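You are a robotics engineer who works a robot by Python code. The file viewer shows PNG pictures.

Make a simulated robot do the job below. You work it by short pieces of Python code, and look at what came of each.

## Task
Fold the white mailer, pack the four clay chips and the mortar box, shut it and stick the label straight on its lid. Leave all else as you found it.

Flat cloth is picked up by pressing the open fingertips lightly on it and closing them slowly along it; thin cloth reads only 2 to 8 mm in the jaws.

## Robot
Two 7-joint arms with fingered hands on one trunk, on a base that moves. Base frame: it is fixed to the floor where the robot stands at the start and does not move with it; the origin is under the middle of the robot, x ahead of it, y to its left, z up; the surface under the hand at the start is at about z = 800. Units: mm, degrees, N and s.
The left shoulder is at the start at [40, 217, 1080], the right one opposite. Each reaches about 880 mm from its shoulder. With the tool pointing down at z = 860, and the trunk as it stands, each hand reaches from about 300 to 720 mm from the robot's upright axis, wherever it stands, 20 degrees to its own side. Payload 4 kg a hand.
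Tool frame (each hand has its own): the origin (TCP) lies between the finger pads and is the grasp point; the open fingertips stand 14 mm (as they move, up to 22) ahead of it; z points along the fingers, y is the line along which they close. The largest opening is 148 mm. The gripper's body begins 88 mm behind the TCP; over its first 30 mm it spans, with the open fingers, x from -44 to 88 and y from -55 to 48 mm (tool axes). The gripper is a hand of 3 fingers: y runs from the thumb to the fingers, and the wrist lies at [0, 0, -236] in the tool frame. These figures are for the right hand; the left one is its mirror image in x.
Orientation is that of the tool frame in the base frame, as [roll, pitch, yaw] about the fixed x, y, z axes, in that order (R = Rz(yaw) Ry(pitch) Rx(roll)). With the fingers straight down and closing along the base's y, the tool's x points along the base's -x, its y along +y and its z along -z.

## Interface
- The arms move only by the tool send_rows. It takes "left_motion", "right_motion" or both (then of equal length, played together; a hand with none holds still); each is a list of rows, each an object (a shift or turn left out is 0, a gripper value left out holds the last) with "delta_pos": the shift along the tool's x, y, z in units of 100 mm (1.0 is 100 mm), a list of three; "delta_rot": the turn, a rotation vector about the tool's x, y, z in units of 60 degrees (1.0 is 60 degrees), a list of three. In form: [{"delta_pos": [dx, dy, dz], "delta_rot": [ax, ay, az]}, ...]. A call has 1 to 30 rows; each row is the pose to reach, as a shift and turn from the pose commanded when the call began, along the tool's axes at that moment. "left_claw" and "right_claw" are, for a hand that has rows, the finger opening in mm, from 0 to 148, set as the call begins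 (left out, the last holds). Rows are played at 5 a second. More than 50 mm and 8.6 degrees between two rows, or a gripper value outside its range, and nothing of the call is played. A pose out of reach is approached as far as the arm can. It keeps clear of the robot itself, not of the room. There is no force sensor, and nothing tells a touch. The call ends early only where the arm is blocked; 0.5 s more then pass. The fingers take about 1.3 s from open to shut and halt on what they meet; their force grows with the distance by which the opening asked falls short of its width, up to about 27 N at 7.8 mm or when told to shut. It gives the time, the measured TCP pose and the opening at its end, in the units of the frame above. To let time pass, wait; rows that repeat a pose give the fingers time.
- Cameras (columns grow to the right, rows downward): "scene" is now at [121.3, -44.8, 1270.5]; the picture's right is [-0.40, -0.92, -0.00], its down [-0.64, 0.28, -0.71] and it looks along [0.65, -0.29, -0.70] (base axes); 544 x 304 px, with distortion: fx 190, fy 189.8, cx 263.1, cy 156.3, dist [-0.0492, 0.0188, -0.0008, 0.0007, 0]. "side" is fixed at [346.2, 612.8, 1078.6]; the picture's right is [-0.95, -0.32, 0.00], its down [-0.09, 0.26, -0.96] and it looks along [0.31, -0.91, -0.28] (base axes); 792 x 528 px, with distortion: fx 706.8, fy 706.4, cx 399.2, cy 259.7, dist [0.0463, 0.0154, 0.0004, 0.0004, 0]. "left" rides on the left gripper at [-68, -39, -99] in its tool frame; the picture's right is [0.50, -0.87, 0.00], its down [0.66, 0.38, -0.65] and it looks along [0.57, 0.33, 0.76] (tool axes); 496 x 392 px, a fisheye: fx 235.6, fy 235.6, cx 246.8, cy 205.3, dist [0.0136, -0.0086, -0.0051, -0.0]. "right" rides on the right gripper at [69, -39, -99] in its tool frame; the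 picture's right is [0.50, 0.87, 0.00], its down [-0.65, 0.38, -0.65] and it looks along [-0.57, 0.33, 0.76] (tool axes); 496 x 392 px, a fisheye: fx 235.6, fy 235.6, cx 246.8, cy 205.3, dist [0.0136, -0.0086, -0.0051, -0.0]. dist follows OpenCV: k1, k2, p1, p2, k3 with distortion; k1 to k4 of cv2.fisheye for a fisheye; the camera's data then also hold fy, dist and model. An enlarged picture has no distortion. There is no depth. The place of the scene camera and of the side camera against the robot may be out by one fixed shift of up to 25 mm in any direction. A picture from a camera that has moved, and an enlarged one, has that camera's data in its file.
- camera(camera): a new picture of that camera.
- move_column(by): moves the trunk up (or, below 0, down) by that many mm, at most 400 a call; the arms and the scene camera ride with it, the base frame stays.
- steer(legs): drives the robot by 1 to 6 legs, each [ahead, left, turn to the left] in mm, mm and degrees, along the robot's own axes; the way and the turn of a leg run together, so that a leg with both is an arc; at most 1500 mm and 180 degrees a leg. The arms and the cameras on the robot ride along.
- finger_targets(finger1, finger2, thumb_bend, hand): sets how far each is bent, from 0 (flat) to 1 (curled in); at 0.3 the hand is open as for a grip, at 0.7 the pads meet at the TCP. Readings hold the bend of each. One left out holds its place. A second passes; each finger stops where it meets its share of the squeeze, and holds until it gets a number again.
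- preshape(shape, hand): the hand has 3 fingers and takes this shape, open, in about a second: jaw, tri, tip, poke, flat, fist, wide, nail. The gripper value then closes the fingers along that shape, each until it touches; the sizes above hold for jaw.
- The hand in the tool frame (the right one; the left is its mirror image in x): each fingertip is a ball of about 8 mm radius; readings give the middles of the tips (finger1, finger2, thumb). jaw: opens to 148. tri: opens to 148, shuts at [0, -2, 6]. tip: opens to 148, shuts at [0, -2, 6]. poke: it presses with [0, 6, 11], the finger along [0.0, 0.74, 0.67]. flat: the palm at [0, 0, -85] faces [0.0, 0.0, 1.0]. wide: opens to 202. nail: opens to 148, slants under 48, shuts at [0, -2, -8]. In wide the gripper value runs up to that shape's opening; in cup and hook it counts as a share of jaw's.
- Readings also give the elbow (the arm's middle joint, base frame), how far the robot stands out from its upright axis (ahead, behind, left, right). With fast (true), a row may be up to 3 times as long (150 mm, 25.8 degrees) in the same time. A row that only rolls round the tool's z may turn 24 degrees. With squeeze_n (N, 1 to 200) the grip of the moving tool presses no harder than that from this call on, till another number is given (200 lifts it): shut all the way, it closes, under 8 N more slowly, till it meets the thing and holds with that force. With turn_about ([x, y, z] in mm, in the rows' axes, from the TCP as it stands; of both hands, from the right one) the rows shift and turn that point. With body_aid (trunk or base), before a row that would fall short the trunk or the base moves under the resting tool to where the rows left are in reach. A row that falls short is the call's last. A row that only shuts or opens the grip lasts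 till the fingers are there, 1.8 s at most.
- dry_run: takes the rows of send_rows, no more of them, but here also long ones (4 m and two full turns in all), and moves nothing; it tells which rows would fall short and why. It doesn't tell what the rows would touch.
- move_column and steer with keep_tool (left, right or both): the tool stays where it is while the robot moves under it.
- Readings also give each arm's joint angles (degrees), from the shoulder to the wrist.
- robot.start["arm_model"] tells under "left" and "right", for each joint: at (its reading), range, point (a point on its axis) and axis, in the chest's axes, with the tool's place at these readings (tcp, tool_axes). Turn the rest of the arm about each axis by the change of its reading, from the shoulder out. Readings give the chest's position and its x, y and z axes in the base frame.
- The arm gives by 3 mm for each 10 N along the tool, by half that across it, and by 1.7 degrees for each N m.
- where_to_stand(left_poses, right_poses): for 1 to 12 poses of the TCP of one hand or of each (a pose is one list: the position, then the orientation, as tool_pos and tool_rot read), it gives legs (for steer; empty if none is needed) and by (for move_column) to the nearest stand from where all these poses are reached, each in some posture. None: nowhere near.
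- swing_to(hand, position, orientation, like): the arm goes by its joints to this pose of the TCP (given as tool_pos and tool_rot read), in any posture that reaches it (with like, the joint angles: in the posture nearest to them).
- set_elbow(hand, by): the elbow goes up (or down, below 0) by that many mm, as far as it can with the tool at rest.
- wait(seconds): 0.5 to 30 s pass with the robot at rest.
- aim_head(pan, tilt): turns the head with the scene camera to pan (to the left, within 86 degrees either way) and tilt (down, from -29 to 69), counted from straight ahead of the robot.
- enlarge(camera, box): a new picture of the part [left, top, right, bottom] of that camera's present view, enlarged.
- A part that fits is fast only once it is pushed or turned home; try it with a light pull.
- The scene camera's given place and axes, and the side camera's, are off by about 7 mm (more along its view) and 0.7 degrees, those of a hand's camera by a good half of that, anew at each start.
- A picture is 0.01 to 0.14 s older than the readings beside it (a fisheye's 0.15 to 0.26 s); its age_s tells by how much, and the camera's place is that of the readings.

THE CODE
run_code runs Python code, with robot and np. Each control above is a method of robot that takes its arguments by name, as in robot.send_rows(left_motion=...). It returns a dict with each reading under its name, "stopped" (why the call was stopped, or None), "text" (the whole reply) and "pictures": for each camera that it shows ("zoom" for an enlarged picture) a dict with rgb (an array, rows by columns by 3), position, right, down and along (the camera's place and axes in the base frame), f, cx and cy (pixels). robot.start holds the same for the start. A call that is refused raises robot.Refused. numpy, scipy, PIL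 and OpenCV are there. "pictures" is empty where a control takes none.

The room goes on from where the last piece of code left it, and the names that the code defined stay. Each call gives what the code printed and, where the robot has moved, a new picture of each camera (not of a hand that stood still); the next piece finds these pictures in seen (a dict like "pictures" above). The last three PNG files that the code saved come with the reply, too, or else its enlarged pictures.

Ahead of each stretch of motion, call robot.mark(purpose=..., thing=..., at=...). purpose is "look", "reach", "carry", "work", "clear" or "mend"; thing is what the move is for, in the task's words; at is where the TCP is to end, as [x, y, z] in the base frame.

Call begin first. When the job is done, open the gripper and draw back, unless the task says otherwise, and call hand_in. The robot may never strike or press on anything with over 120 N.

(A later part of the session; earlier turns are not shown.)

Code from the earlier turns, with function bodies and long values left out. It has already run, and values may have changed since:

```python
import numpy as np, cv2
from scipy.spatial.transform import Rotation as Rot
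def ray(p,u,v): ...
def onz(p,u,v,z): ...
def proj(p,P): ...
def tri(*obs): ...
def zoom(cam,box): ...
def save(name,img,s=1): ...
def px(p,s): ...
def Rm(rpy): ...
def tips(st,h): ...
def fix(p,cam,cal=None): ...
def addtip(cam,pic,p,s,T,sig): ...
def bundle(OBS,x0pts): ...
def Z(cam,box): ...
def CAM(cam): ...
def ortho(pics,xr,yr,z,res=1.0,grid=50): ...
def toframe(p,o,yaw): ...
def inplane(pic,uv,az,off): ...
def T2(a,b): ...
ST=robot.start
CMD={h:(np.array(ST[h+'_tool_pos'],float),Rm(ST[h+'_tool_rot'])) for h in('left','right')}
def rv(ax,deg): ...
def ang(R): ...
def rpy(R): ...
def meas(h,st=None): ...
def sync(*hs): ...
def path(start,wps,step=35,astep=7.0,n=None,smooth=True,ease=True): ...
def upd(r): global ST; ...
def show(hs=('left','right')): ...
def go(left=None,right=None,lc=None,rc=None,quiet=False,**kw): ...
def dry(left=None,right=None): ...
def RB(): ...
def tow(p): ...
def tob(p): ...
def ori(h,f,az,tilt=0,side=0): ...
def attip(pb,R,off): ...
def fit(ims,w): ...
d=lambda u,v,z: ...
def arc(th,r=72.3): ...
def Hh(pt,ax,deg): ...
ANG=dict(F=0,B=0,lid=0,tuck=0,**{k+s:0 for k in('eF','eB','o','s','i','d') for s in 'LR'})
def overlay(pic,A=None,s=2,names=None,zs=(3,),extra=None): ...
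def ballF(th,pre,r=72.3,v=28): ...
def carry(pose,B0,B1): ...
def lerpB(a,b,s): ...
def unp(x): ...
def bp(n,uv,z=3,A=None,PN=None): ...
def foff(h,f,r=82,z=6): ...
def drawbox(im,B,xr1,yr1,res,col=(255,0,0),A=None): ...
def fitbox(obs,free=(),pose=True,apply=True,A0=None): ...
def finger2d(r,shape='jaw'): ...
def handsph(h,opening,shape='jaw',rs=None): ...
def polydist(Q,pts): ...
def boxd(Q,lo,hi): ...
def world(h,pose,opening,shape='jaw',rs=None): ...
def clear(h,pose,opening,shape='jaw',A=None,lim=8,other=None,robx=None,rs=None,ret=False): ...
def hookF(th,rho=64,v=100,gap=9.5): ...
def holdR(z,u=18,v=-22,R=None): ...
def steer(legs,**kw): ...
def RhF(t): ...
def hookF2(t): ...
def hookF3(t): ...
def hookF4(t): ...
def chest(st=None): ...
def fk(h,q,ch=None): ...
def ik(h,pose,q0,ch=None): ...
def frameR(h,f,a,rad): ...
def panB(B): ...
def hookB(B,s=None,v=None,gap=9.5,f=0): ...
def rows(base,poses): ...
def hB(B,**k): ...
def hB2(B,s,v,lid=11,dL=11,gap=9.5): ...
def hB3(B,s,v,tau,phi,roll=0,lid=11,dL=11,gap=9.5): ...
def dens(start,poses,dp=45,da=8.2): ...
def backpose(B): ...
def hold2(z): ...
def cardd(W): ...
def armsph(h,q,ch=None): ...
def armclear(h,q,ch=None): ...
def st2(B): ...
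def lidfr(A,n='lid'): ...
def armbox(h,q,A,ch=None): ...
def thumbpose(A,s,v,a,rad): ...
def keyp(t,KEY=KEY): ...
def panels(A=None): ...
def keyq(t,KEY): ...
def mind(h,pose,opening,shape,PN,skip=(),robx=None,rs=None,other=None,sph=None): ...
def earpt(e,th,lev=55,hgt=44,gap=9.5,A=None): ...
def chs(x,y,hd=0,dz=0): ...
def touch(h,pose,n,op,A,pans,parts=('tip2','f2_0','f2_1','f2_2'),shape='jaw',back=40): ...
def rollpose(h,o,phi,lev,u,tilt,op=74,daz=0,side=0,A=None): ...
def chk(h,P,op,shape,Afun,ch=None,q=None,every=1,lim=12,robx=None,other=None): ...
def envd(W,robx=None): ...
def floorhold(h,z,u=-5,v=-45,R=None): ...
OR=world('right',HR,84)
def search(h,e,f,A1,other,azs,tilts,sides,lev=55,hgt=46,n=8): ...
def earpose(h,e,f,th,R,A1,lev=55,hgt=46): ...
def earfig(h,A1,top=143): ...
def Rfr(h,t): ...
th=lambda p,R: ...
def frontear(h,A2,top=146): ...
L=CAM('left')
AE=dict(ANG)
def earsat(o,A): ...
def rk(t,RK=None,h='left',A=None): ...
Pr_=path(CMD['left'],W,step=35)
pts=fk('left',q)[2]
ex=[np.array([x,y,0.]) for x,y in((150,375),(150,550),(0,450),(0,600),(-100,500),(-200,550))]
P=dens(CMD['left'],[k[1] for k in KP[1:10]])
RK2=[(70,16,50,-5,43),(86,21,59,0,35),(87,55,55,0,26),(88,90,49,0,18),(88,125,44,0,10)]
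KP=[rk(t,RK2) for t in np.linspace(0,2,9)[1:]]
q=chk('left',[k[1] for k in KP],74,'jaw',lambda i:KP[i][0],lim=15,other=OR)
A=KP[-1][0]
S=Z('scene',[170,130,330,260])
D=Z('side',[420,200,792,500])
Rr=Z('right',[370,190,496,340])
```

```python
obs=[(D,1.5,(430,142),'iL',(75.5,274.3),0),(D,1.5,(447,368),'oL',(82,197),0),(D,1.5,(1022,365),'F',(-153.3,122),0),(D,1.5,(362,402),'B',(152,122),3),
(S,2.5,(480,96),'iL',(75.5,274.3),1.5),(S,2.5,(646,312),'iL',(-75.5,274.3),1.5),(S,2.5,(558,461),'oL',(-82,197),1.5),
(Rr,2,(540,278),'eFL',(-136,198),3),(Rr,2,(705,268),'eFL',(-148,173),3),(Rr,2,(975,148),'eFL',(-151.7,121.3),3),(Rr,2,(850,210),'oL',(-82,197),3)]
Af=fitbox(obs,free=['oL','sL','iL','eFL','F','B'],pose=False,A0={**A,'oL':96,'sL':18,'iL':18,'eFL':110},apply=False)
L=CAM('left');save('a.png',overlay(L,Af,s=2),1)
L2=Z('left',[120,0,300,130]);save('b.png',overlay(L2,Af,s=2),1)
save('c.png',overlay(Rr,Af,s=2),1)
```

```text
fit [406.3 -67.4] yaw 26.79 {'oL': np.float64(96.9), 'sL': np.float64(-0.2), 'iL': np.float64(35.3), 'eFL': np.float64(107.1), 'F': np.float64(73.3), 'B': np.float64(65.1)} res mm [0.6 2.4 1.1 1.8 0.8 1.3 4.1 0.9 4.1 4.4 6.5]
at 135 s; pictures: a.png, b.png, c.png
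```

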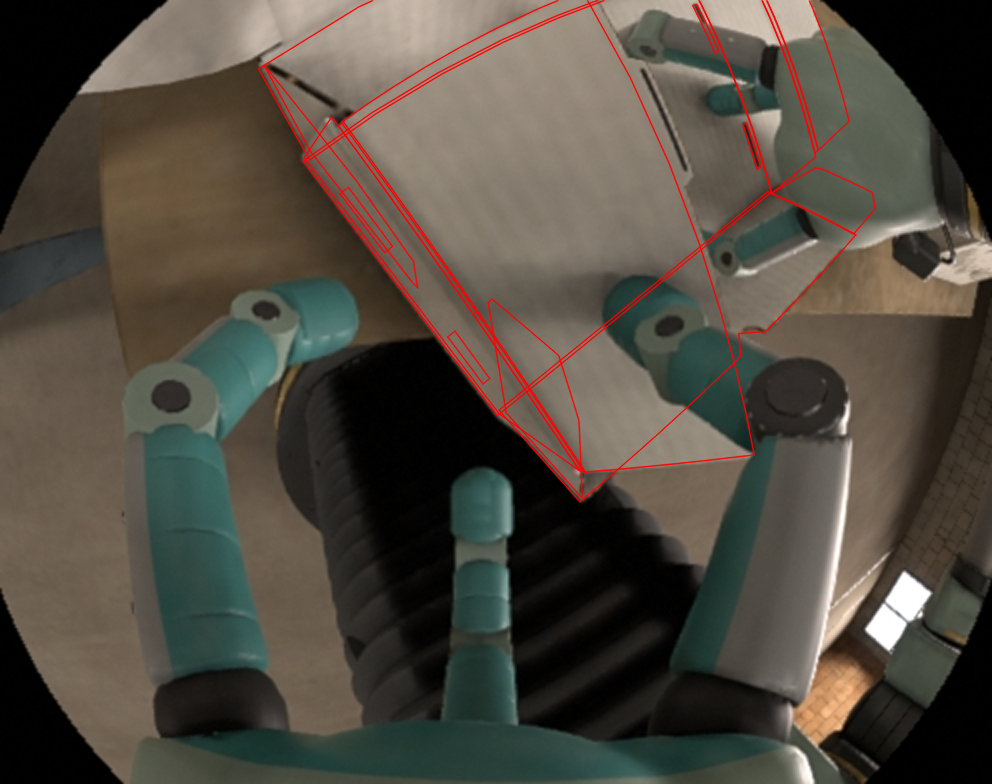

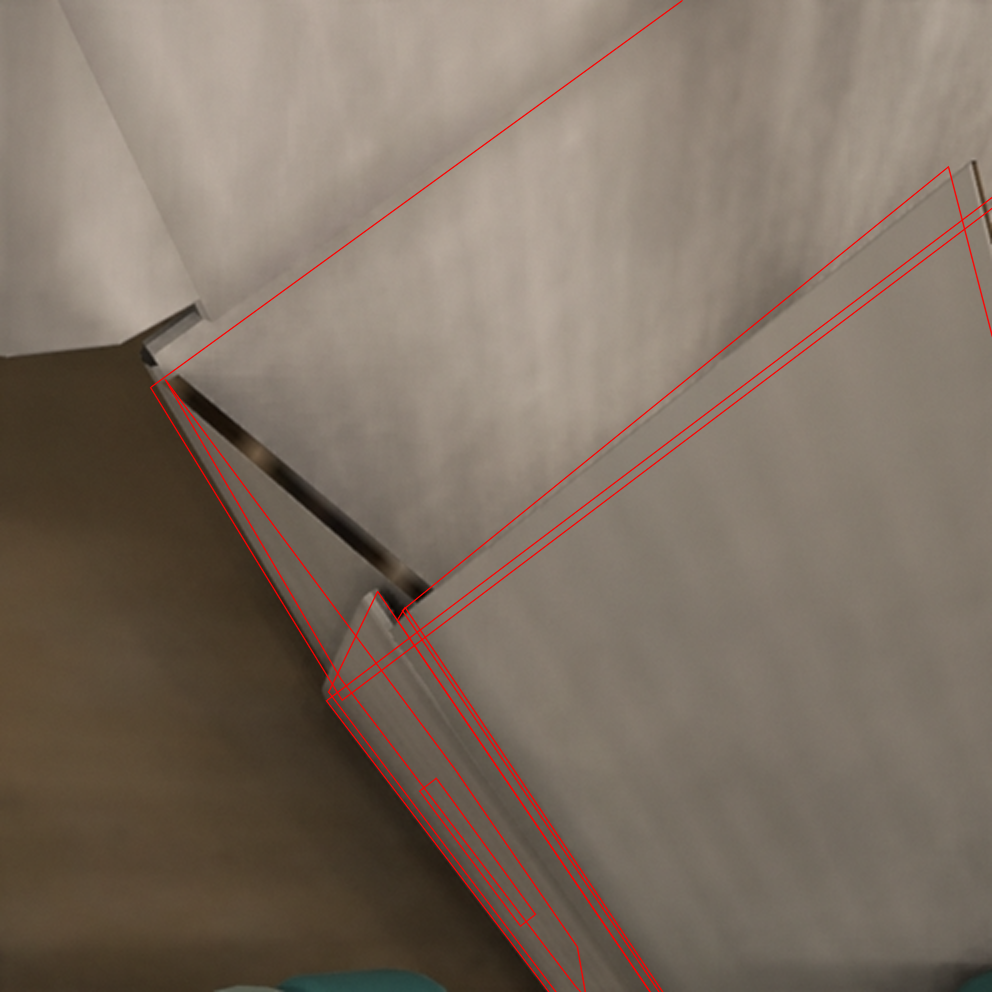

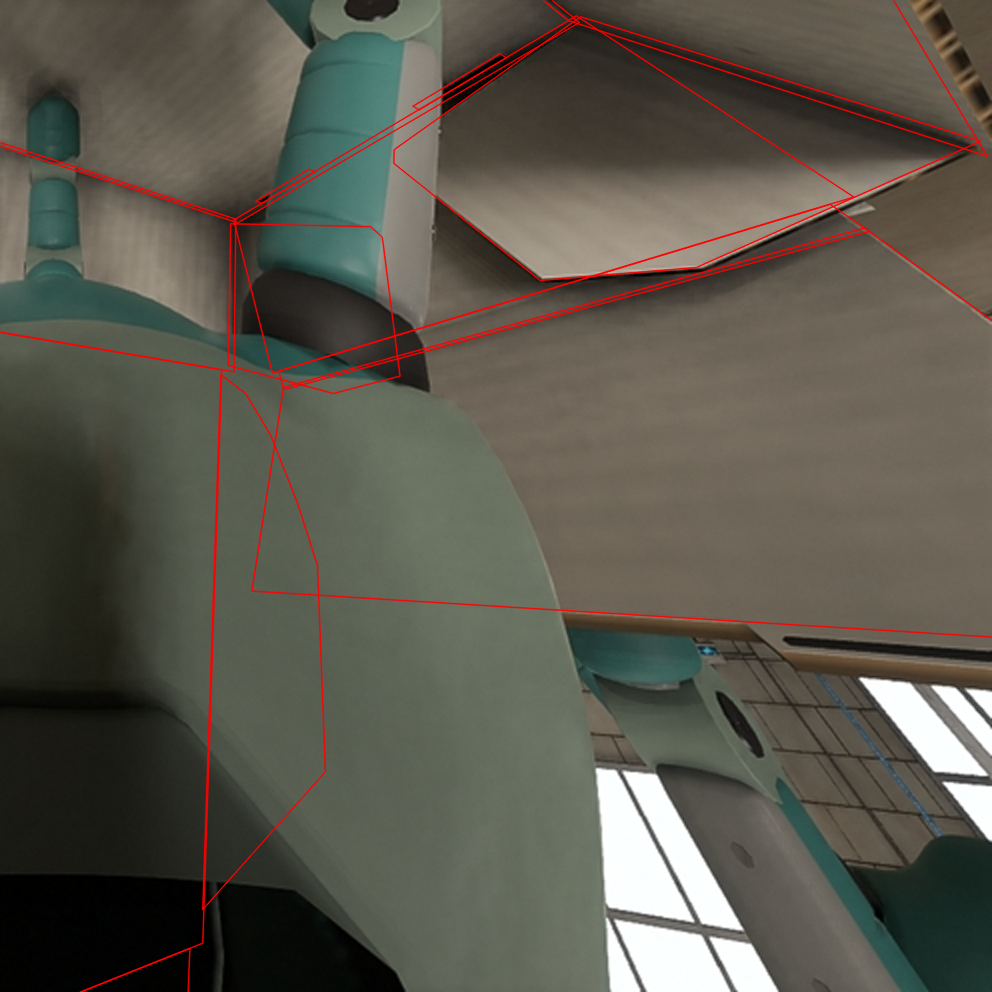

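```python
RK2=[(70,16,50,-5,43),(86,21,59,0,35),(87,55,55,0,26),(88,95,49,0,19),(88,125,44,0,10)]
KP=[rk(t,RK2) for t in np.linspace(2,3,6)[1:]]
q=chk('left',[k[1] for k in KP],74,'jaw',lambda i:KP[i][0],lim=15,other=OR)
go(left=dens(CMD['left'],[k[1] for k in KP]))
A={**KP[-1][0],'B':85,'F':85,'eFL':95,'eBL':95}
S=Z('scene',[170,130,330,260]);save('a.png',overlay(S,A,s=2.5),1)
D=Z('side',[420,200,792,500]);save('b.png',overlay(D,A,s=1.5),1)
Rr=Z('right',[370,190,496,340]);save('c.png',overlay(Rr,A,s=2),1)
```

```text
0 [  0. 127. 102.] [  89.   23.  -82.  113. -118.   87.  -13.] e0.0 oth 173 card 633 (163, 'dL') eFL:tip1=13.2 eBL:tip0=12.6 oL:tip0=11.2 oL:tip1=11.2 sL:tip0=10.9 sL:tip1=10.9 iL:tip2=0 iL:f2_2=5.3
1 [ -0. 123.  96.] [  89.   22.  -83.  112. -119.   88.  -13.] e0.0 oth 169 card 624 (158, 'dL') eFL:tip1=8.7 eFL:f1_2=12.5 eBL:tip0=8.6 eBL:f0_2=12 oL:tip1=5 oL:tip0=5 sL:tip1=5 sL:tip0=5 iL:tip2=0 iL:f2_2=5.8
2 [  0. 120.  89.] [  89.   21.  -84.  111. -119.   88.  -13.] e0.0 oth 166 card 616 (154, 'dL') eFL:tip1=6.2 eFL:f1_2=9.2 eBL:tip0=6.1 eBL:f0_2=9.1 oL:tip1=0.9 oL:tip0=0.9 sL:tip1=0.9 sL:tip0=0.9 iL:tip2=0 iL:tip1=5.5
3 [ -0. 118.  82.] [  89.   20.  -85.  110. -119.   89.  -14.] e0.0 oth 164 card 609 (151, 'dL') eFL:tip1=5 eFL:f1_2=7.9 eBL:tip0=5 eBL:f0_2=7.9 oL:tip1=0.1 oL:tip0=0.1 sL:tip1=1.3 sL:tip0=1.3 iL:tip2=0 iL:f2_2=6.3
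4 [ -0. 118.  77.] [  90.   19.  -86.  109. -120.   89.  -14.] e0.0 oth 163 card 602 (148, 'dL') eFL:tip1=5.1 eFL:f1_2=7.9 eBL:tip0=5.1 eBL:f0_2=7.8 oL:tip1=0.4 oL:tip0=0.4 sL:f0_2=3.5 sL:f1_2=3.5 iL:tip2=0 iL:f2_2=6.4
t 136.8
left pos [353.2  38.7 883.1] err [-0.   0.9  7.2] aerr 1.7 open 75.3 q [89.8, 20.1, -85.1, 111.1, -119.4, 88.7, -13.1] 
   tips(box) [[39.4, 136.9, 71.5], [-38.3, 136.3, 70.1], [0.3, 72.9, 94.7]]
at 137 s; pictures: scene, left, side, a.png, b.png, c.png
```

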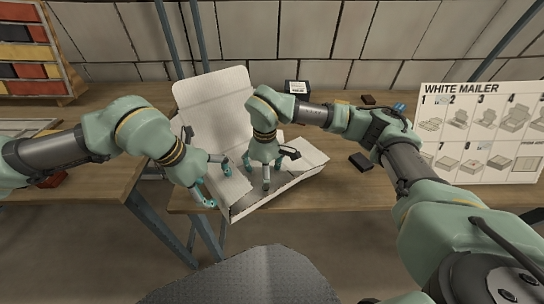

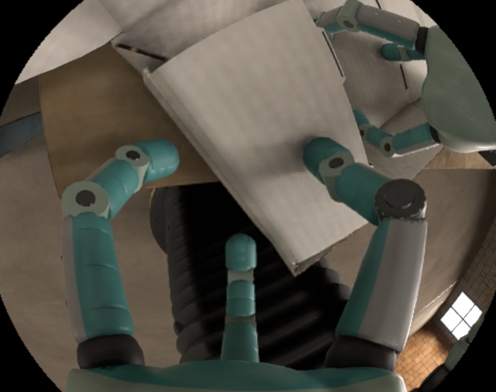

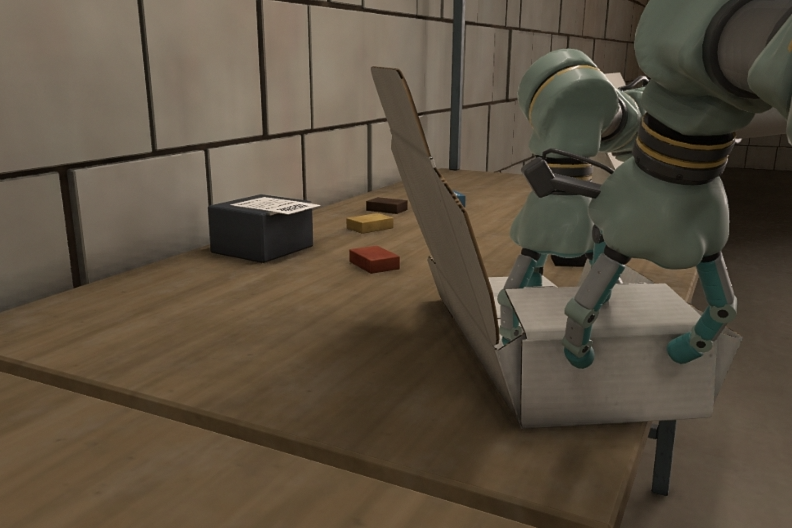

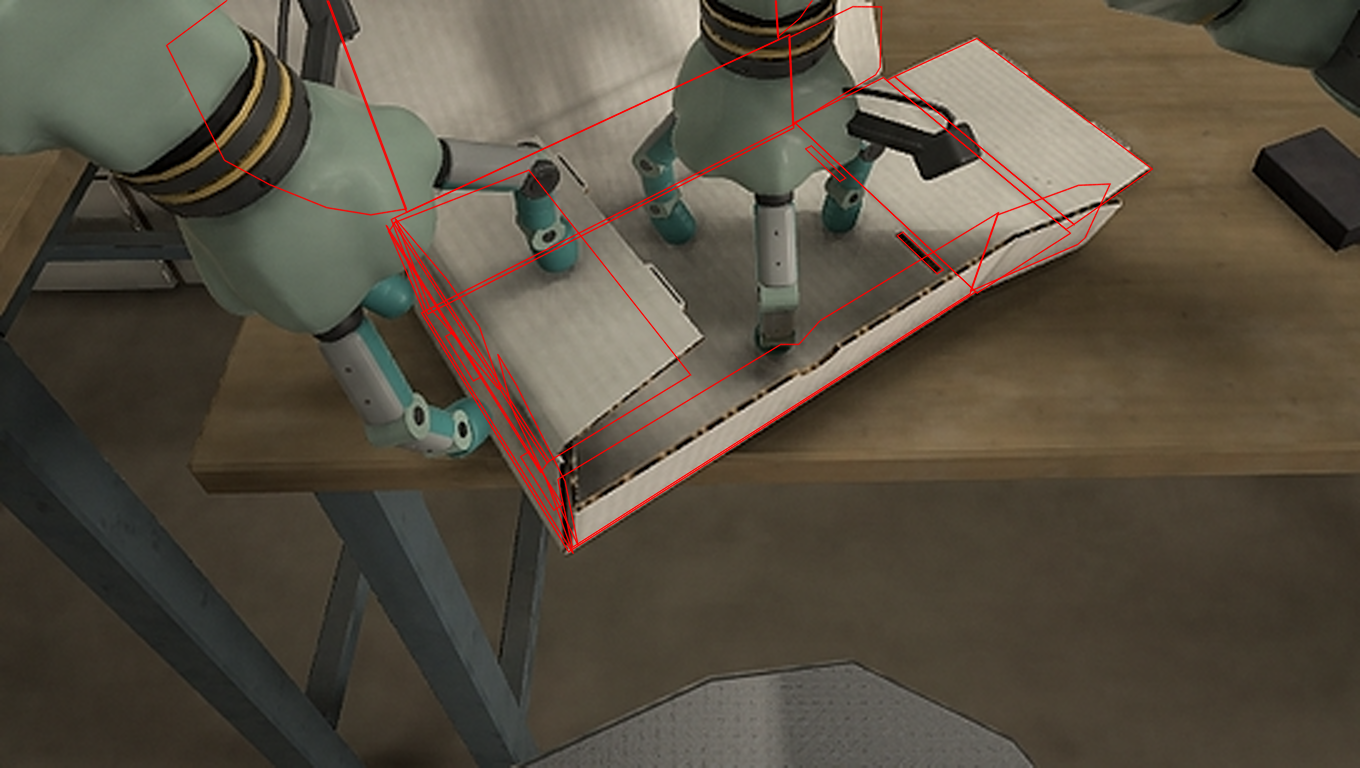

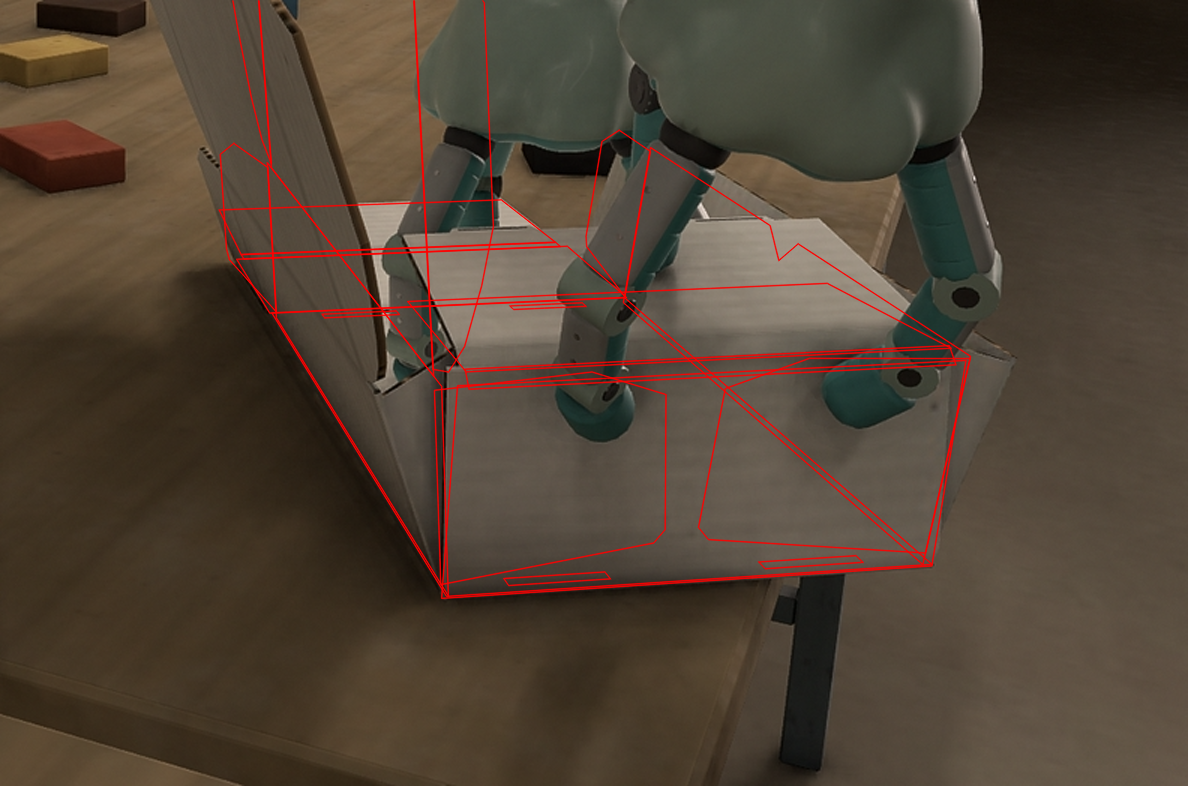

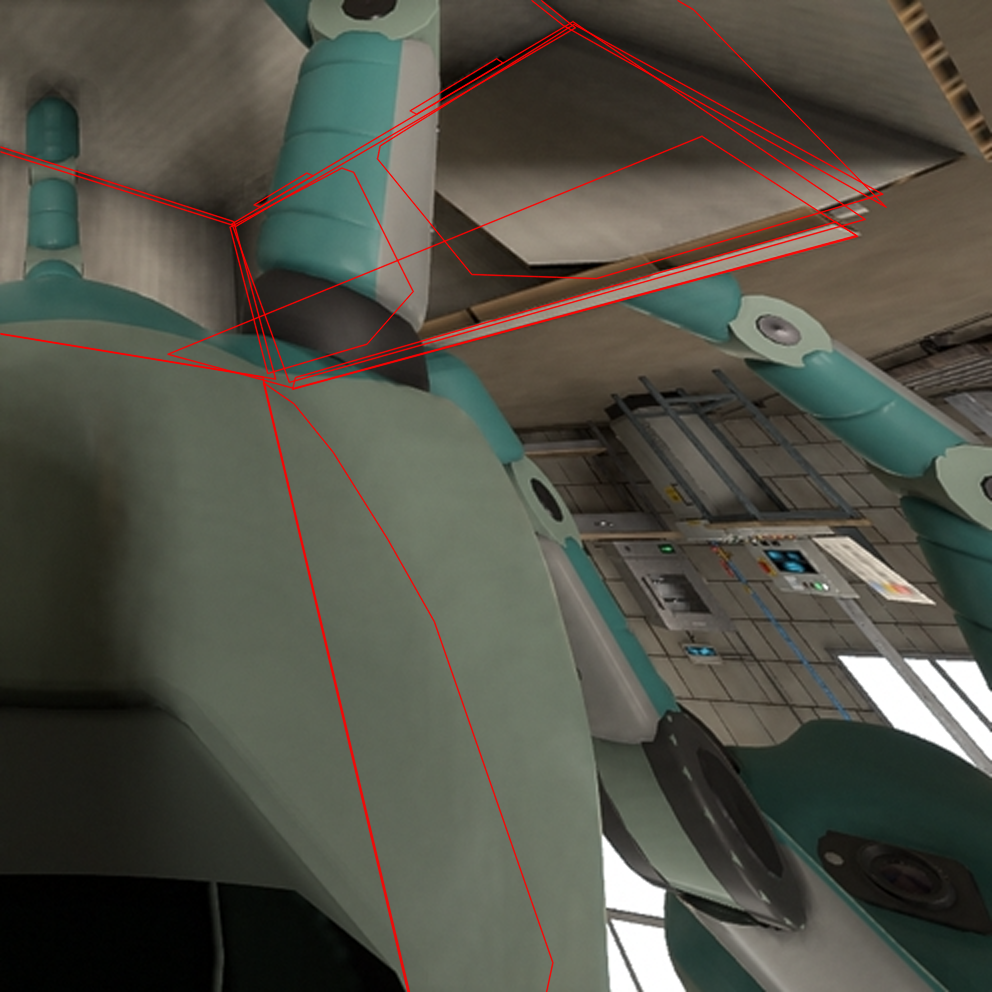

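```python
L=CAM('left');L2=Z('left',[100,10,260,130]);L3=Z('left',[250,200,380,300])
obs=[(D,1.5,(402,236),'iL',(75.5,274.3),0),(D,1.5,(822,220),'iL',(-75.5,274.3),0),(D,1.5,(447,368),'oL',(82,197),0),(D,1.5,(1015,358),'F',(-153.3,122),0),(D,1.5,(378,390),'B',(152,122),3),
(S,2.5,(702,340),'iL',(-75.5,274.3),1.5),(S,2.5,(558,460),'oL',(-82,197),1.5),
(Rr,2,(530,264),'eFL',(-136,198),3),(Rr,2,(962,155),'eFL',(-151.7,121.3),3),(Rr,2,(848,211),'oL',(-82,197),3)]
Af=fitbox(obs,free=['oL','sL','iL','eFL','F','B'],pose=False,A0={**A,'oL':96,'sL':30,'iL':35,'eFL':110,'F':73,'B':70,'eBL':107},apply=False)
save('a.png',overlay(L2,Af,s=2,names=['oL','sL','iL','eBL','B']),1);save('b.png',L3['rgb'],2)
D2=Z('side',[480,310,580,390]);save('c.png',D2['rgb'],1.5)
p,R=meas('left');print(np.degrees(Rot.from_matrix(CMD['left'][1].T@R).as_rotvec()).round(2),ST['left_fingertips'],ST['left_bend'],(CMD['left'][1].T@(p-CMD['left'][0])).round(1));show(['right'])
print(clear('left',meas('left'),75,'jaw',Af,lim=10))
```

```text
fit [406.3 -67.4] yaw 26.79 {'oL': np.float64(95.9), 'sL': np.float64(25.9), 'iL': np.float64(47.4), 'eFL': np.float64(116.2), 'F': np.float64(74.7), 'B': np.float64(69.3)} res mm [0.7 0.3 2.9 1.3 3.4 0.5 3.4 4.6 0.9 2.5]
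[ 1.7 -0.2  0.3] [[-38.9, 21.6, 5.3], [38.8, 21.2, 6.5], [-0.1, -46.6, 6.1]] [0.5, 0.5, 0.49] [-0.4 -1.6 -7.1]
right pos [ 423.8 -108.   818.9] err [0.9 1.5 9.2] aerr 0.8 open 84.3 q [74.2, 42.4, -72.4, 109.3, -141.6, 123.5, 100.1] 
   tips(box) [[-44.9, -19.7, 13.4], [41.5, -19.8, 13.8], [-2.4, -94.4, 12.4]]
iL:tip2=-2.4 iL:f2_2=3.8
at 137 s; pictures: a.png, b.png, c.png
```

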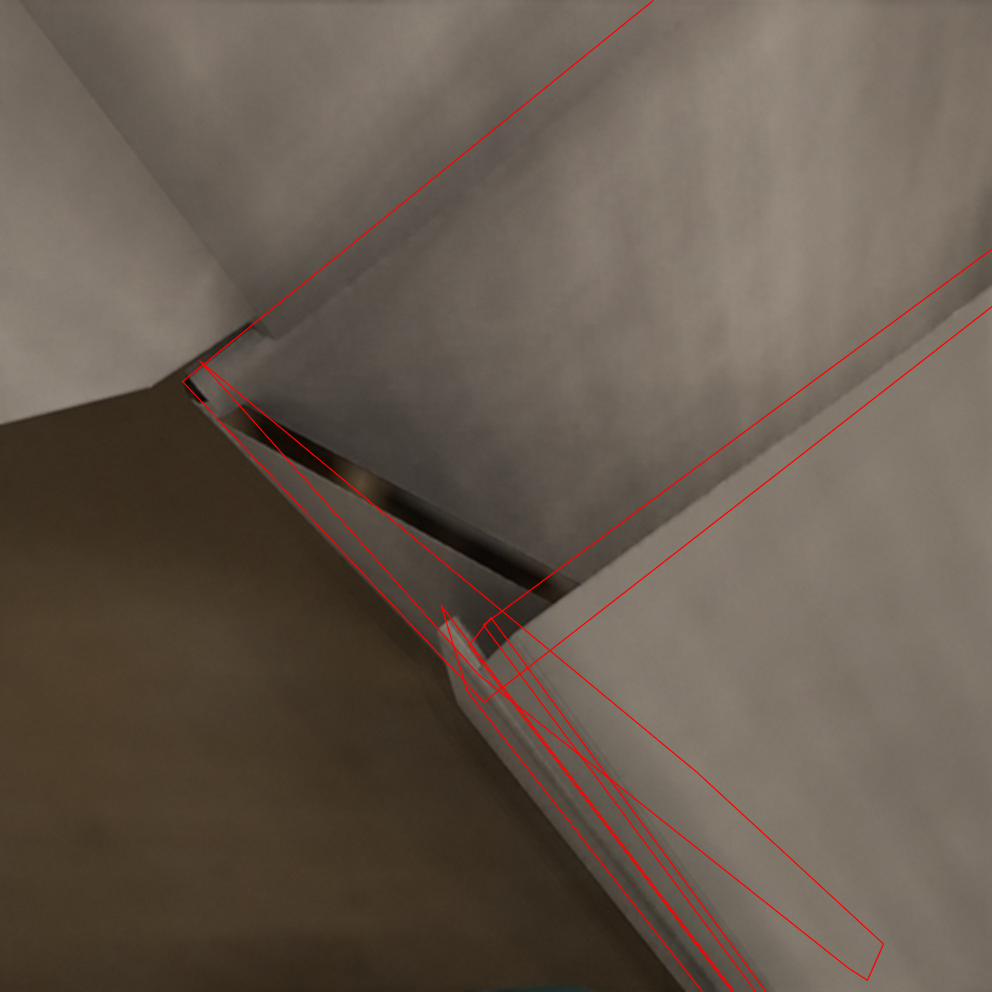

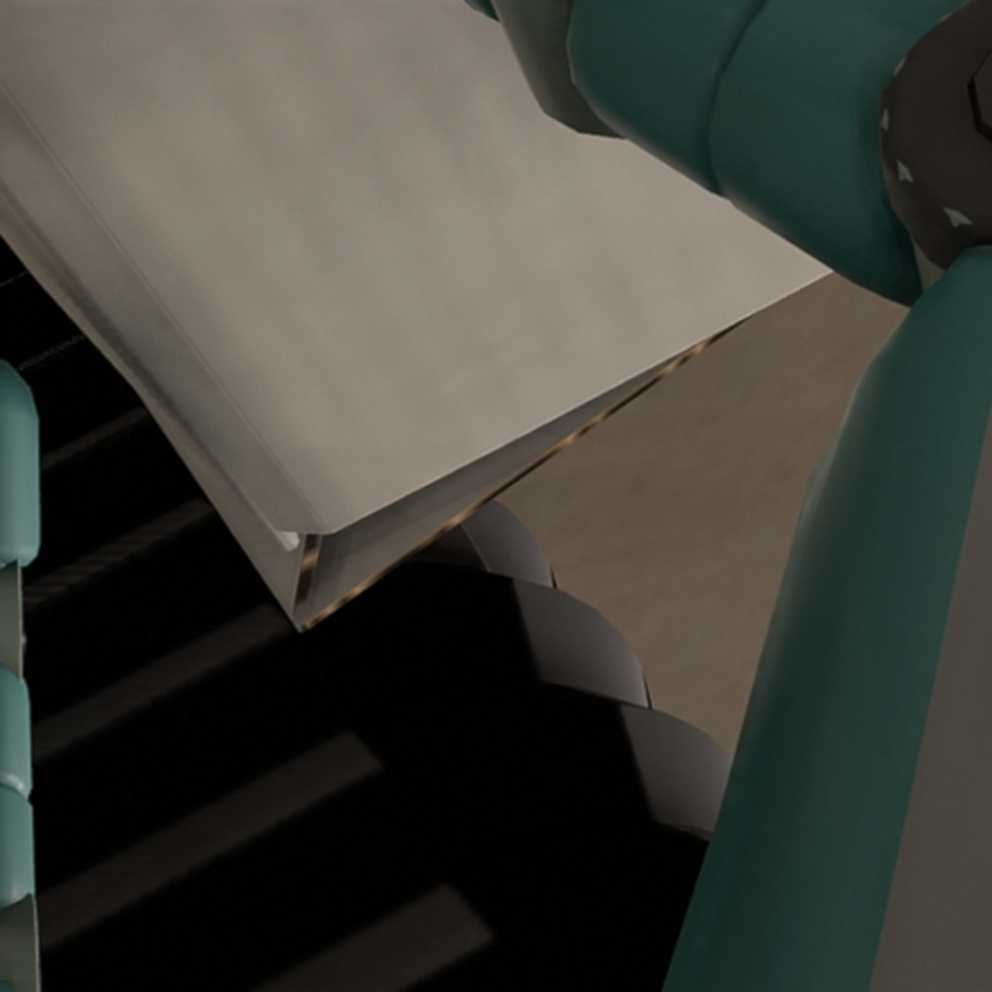

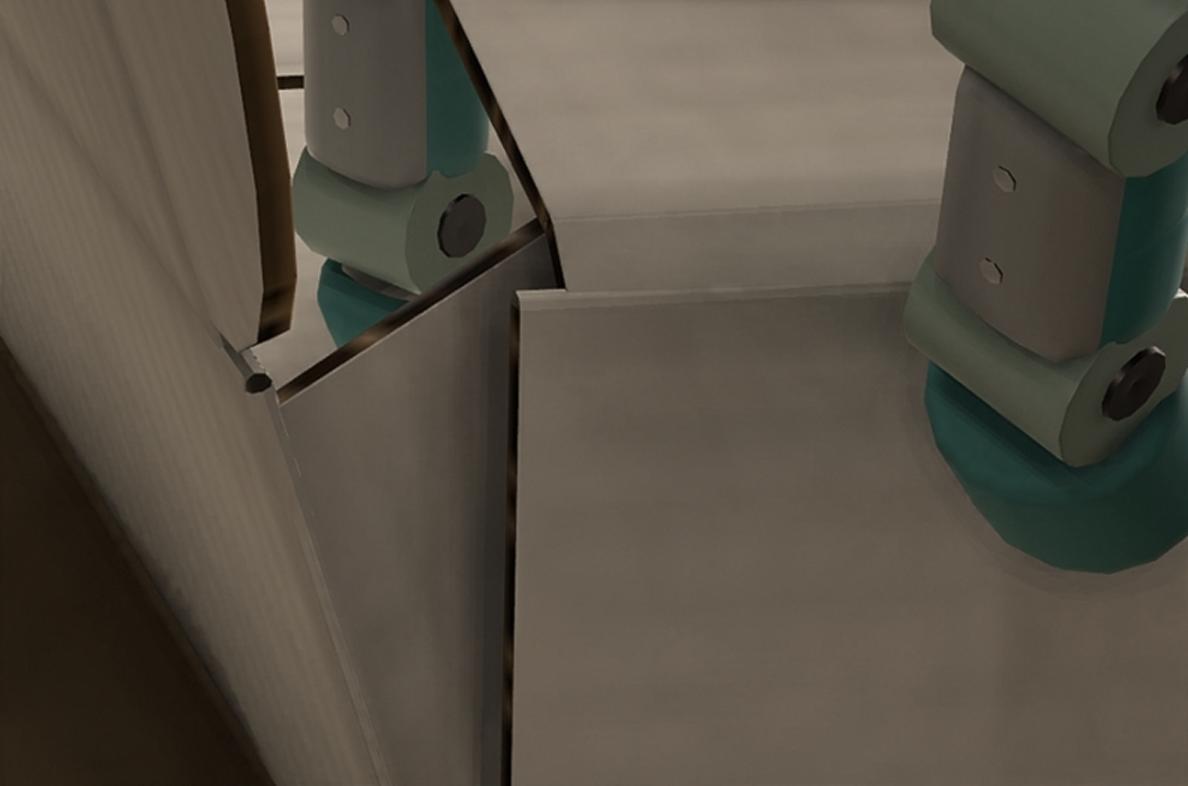

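```python
ev=RB()[:,1];eu=RB()[:,0];ez=np.array([0,0,1.])
p,R=CMD['left'];tg=(p+11*ev,R)
robot.mark(purpose='work',thing='left inner wall of the white mailer',at=tg[0].round().tolist())
go(left=path(CMD['left'],[tg],n=3)+[tg])
def look3(A=None):
    global S,D,Rr
    S=Z('scene',[170,130,330,260]);save('a.png',overlay(S,A,s=2.5,names=['oL','sL','iL','F','B','base']),1)
    D=Z('side',[420,200,792,500]);save('b.png',overlay(D,A,s=1.5,names=['oL','sL','iL','F','B','dL']),1)
    Rr=Z('right',[370,190,496,340]);save('c.png',overlay(Rr,A,s=2,names=['oL','sL','iL','F','eFL']),1)
look3(Af)
```

```text
t 138.2
left pos [349.3  45.7 881.8] err [ 1.1 -1.9  5.9] aerr 1.9 open 75.4 q [89.7, 21.6, -85.1, 112.6, -119.4, 88.6, -13.1] 
   tips(box) [[39.2, 144.8, 70.2], [-38.5, 144.4, 68.7], [-0.1, 80.9, 93.4]]
at 138 s; pictures: scene, left, side, a.png, b.png, c.png
```

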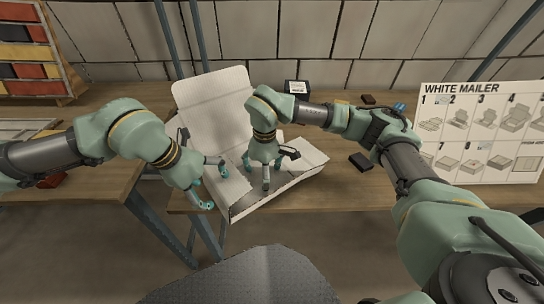

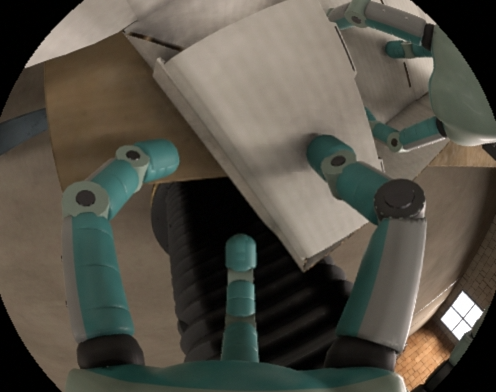

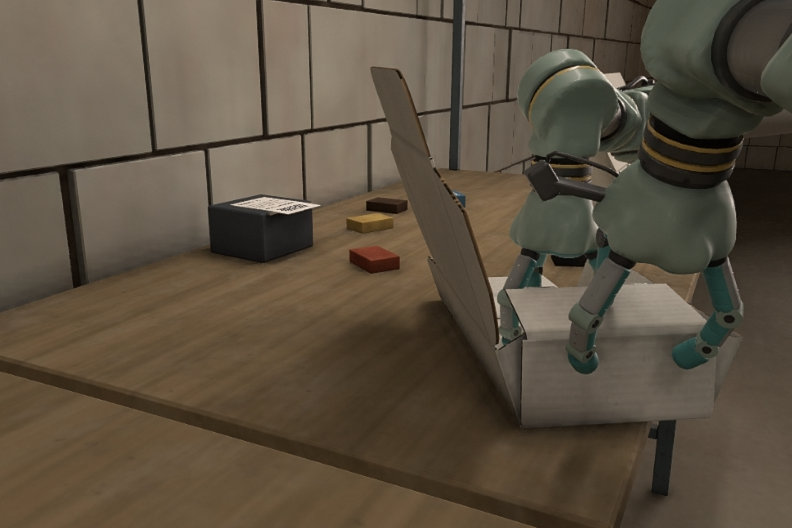

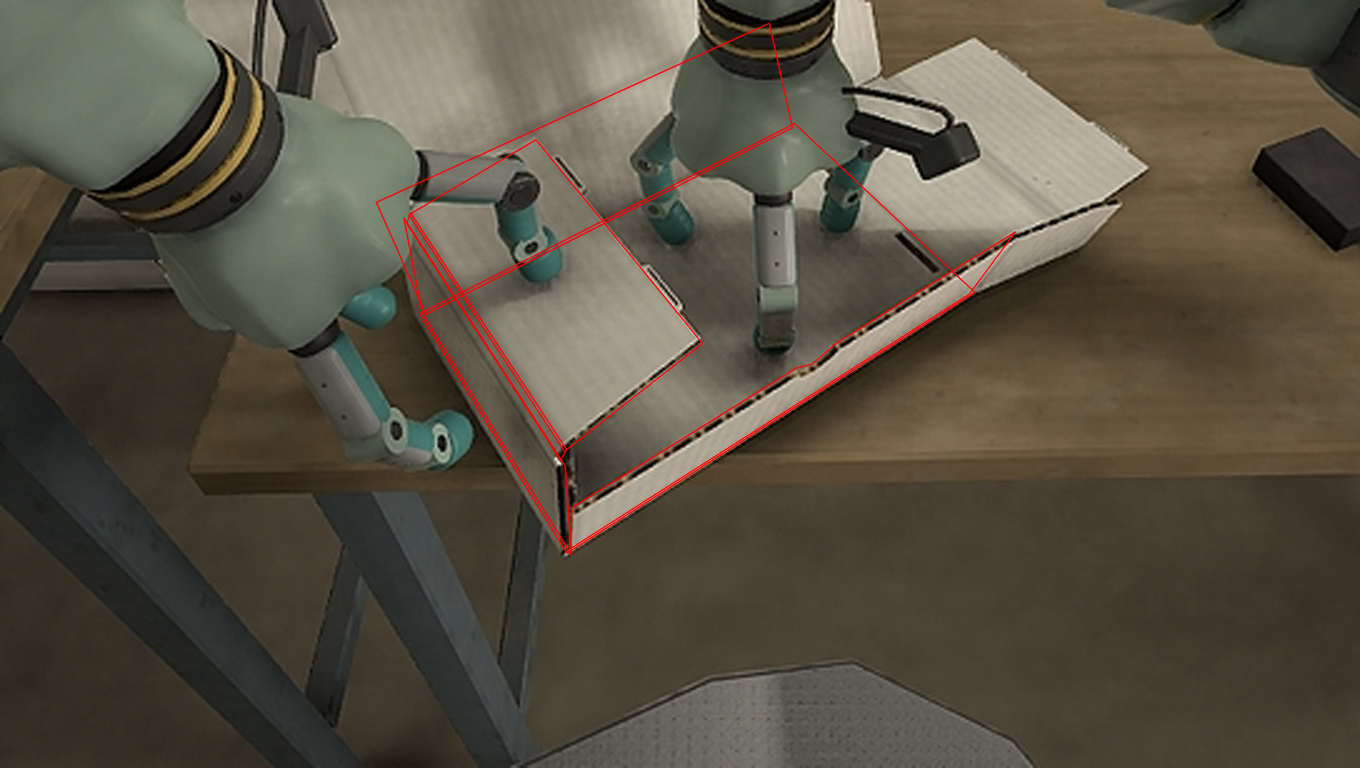

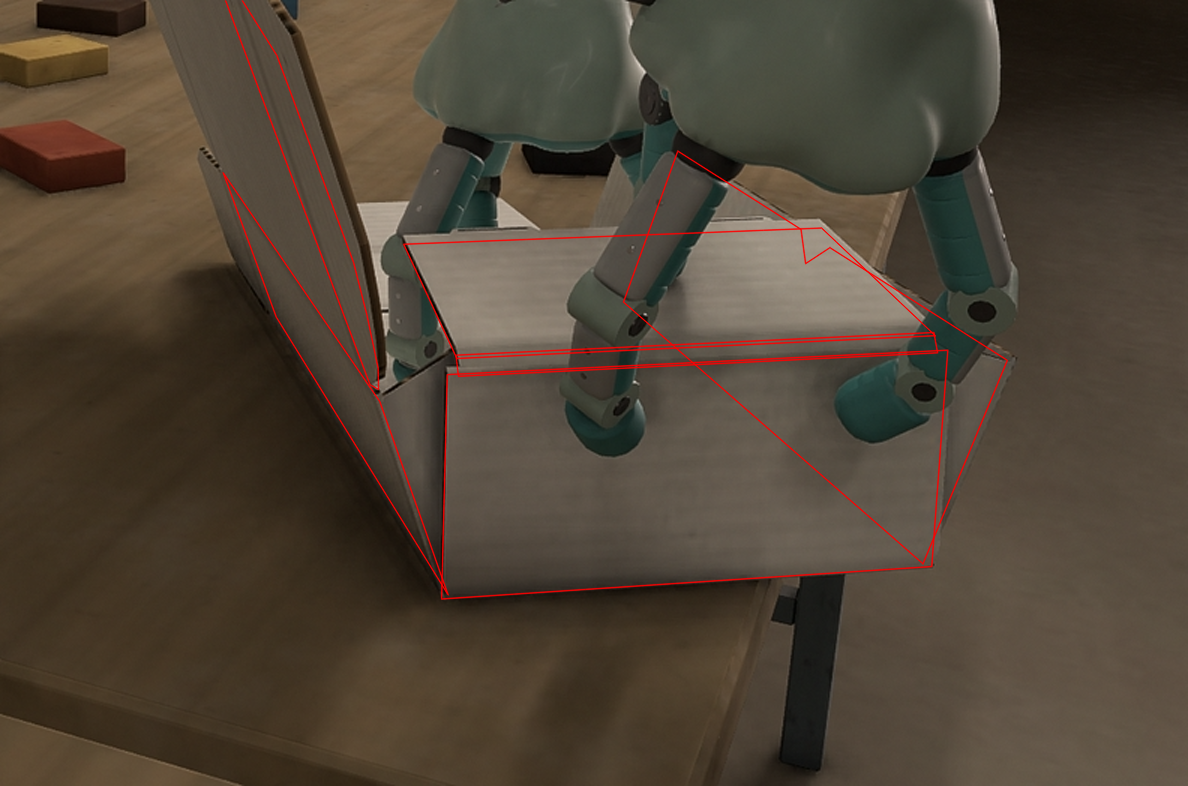

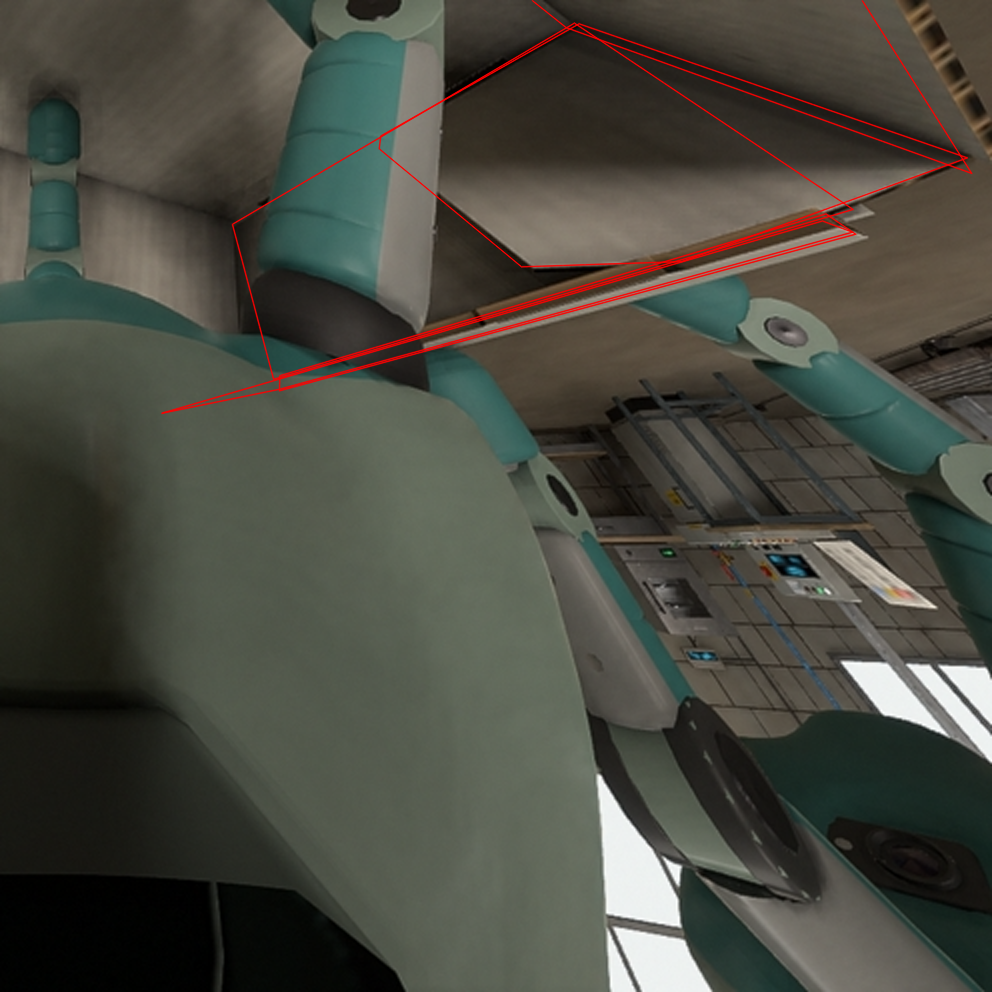

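```python
ANG.update(Af);ANG.update(eBL=116,sL=30,iL=43,lid=-2)
AN=dict(ANG);OL=world('left',meas('left'),75)
Rh=ori('right',2,90,-76)
print('tips dirs',[np.round(RB().T@Rh@foff('right',f,58)) for f in range(3)],np.round(RB().T@Rh@np.array([72,-41,-104.])))
fb=int(np.argmax([(RB().T@Rh@foff('right',f,58))[0] for f in range(3)]));ff=1-fb;print('back finger',fb)
def ep(e,f,th,lev,hgt,A): return earpose('right',e,f,th,Rh,A,lev=lev,hgt=hgt)
Tb=[-15,5,25,45,65,85,105,120]
Pb=[ep('eBR',fb,t,62,np.interp(t,[0,90],[38,22]),AN) for t in Tb];Ab=[{**AN,'eBR':max(t,-5)} for t in Tb]
q=ST['right_joint angles']
for q7 in(-80,):
    q0=[70,30,-70,90,-100,90,q7];q,e=ik('right',Pb[0],q0);print(q.round(),e)
q=chk('right',Pb,100,'jaw',lambda i:Ab[i],q=q,lim=14,other=OL)
print([np.round(tob(p+R@foff('right',fb,58))).tolist() for p,R in Pb])
A3={**AN,'eBR':58};Tf=[-18,5,25,45,65,85,105,125,145]
Pf=[ep('eFR',ff,t,np.interp(t,[0,90,145],[62,55,64]),np.interp(t,[0,90],[38,26]),A3) for t in Tf]
print([(np.round(tob(p+R@foff('right',ff,58))).tolist(),np.round(tob(p+R@foff('right',fb,58))).tolist()) for p,R in Pf])
q=chk('right',Pf,100,'jaw',lambda i:{**A3,'eFR':max(Tf[i],-8)},q=q,lim=14,other=OL)
```

```text
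tips dirs [array([ 50.,  -1., -30.]), array([-50.,  -1., -30.]), array([ 0., 20., 55.])] [ 72. -91.  65.]
back finger 0
[  72.   36.  -76.   15.  -90.  146. -172.] 24.24334153896247
0 [  70. -178.   57.] [  72.   36.  -76.   15.  -90.  146. -172.] e24.2 oth 532 card 102 (71, 'eFR') eBR:f0_2=12.6 eBR:tip0=13
1 [  48. -183.   65.] [  72.   40.  -76.   20.  -90.  148. -172.] e16.5 oth 550 card 82 (84, 'eFR') eBR:tip0=0 eBR:f0_2=0.9
2 [  26. -181.   69.] [  71.   42.  -76.   25.  -90.  149. -172.] e6.8 oth 558 card 67 (95, 'eFR') eBR:tip0=0 eBR:f0_2=3.2
3 [   7. -171.   72.] [  67.   47.  -71.   37.  -85.  142. -163.] e0.0 oth 569 card 46 (114, 'eFR') eBR:tip0=0 eBR:f0_2=5
4 [  -9. -156.   74.] [  62.   52.  -65.   51.  -78.  130. -149.] e0.0 oth 575 card 28 (112, 'iR') eBR:tip0=0 eBR:f0_2=6.1
5 [ -18. -136.   74.] [  58.   55.  -61.   60.  -73.  121. -141.] e0.0 oth 576 card 23 (100, 'iR') eBR:tip0=0 eBR:f0_2=6.3
6 [ -20. -114.   74.] [  56.   56.  -59.   67.  -70.  115. -135.] e0.0 oth 564 card 27 (89, 'iR') F:f1_2=10.1 F:tip1=12.7 eFR:f1_2=9.6 eFR:f1_1=10.3 eBR:tip0=0 eBR:f0_2=5.6
7 [-16. -98.  72.] [  55.   55.  -58.   69.  -69.  111. -131.] e0.0 oth 549 card 33 (81, 'iR') F:f1_2=10.8 F:f1_1=11.2 eFR:f1_2=10.8 eFR:f1_1=11.1 eBR:tip0=0 eBR:f0_2=4.6
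[[121.0, -179.0, 27.0], [98.0, -185.0, 35.0], [77.0, -182.0, 39.0], [57.0, -173.0, 43.0], [42.0, -157.0, 45.0], [32.0, -137.0, 45.0], [31.0, -115.0, 44.0], [34.0, -99.0, 43.0]]
[([-121.0, -177.0, 30.0], [-21.0, -177.0, 30.0]), ([-95.0, -184.0, 37.0], [5.0, -184.0, 37.0]), ([-74.0, -180.0, 40.0], [26.0, -180.0, 40.0]), ([-56.0, -170.0, 42.0], [44.0, -170.0, 42.0]), ([-43.0, -155.0, 42.0], [57.0, -155.0, 42.0]), ([-36.0, -136.0, 42.0], [65.0, -136.0, 42.0]), ([-32.0, -116.0, 42.0], [68.0, -116.0, 42.0]), ([-35.0, -95.0, 41.0], [66.0, -95.0, 41.0]), ([-45.0, -75.0, 38.0], [55.0, -75.0, 38.0])]
0 [ -71. -176.   60.] [  54.   62.  -63.   61.  -74.  127. -150.] e0.0 oth 576 card -5 (116, 'iR') eFR:f1_2=12.8 eFR:tip1=13.5
1 [ -45. -183.   66.] [  60.   57.  -66.   52.  -79.  134. -155.] e0.0 oth 576 card 4 (124, 'iR') eFR:tip1=0 eFR:f1_2=1
2 [ -24. -179.   69.] [  63.   53.  -67.   47.  -81.  137. -157.] e0.0 oth 576 card 16 (122, 'iR') eFR:tip1=0 eFR:f1_2=3.3 eBR:tip0=8.3
3 [  -6. -169.   71.] [  64.   51.  -68.   44.  -82.  136. -157.] e0.0 oth 573 card 31 (117, 'iR') eFR:tip1=0 eFR:f1_2=5.1 eBR:tip0=5.5 eBR:f0_2=11.3
4 [   7. -153.   72.] [  64.   49.  -66.   45.  -81.  133. -153.] e0.0 oth 571 card 43 (109, 'iR') eFR:tip1=0 eFR:f1_2=6.1 eBR:tip0=-1.2 eBR:f0_2=4.6
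5 [  15. -135.   71.] [  63.   49.  -64.   49.  -78.  128. -147.] e0.0 oth 562 card 51 (97, 'iR') eFR:tip1=0 eFR:f1_2=6.3 eBR:f0_2=-7.3 eBR:tip0=-5.9
6 [  18. -115.   72.] [  61.   49.  -61.   54.  -76.  122. -140.] e0.0 oth 543 card 55 (87, 'iR') eFR:tip1=0 eFR:f1_2=5.6 eBR:f0_2=-8.9 eBR:f0_1=-1.8
7 [ 15. -93.  71.] [  58.   49.  -59.   61.  -73.  115. -134.] e0.0 oth 527 card 56 (78, 'iR') eFR:tip1=0 eFR:f1_2=4.1 eBR:f0_1=-7 eBR:f0_0=1.5
8 [  5. -73.  68.] [  55.   51.  -56.   69.  -70.  108. -128.] e0.0 oth 516 card 53 (69, 'iR') eFR:tip1=0 eFR:f1_2=2 eBR:f0_0=-9.9 eBR:palm=-3
at 138 s; pictures: none, as the robot has not moved
```

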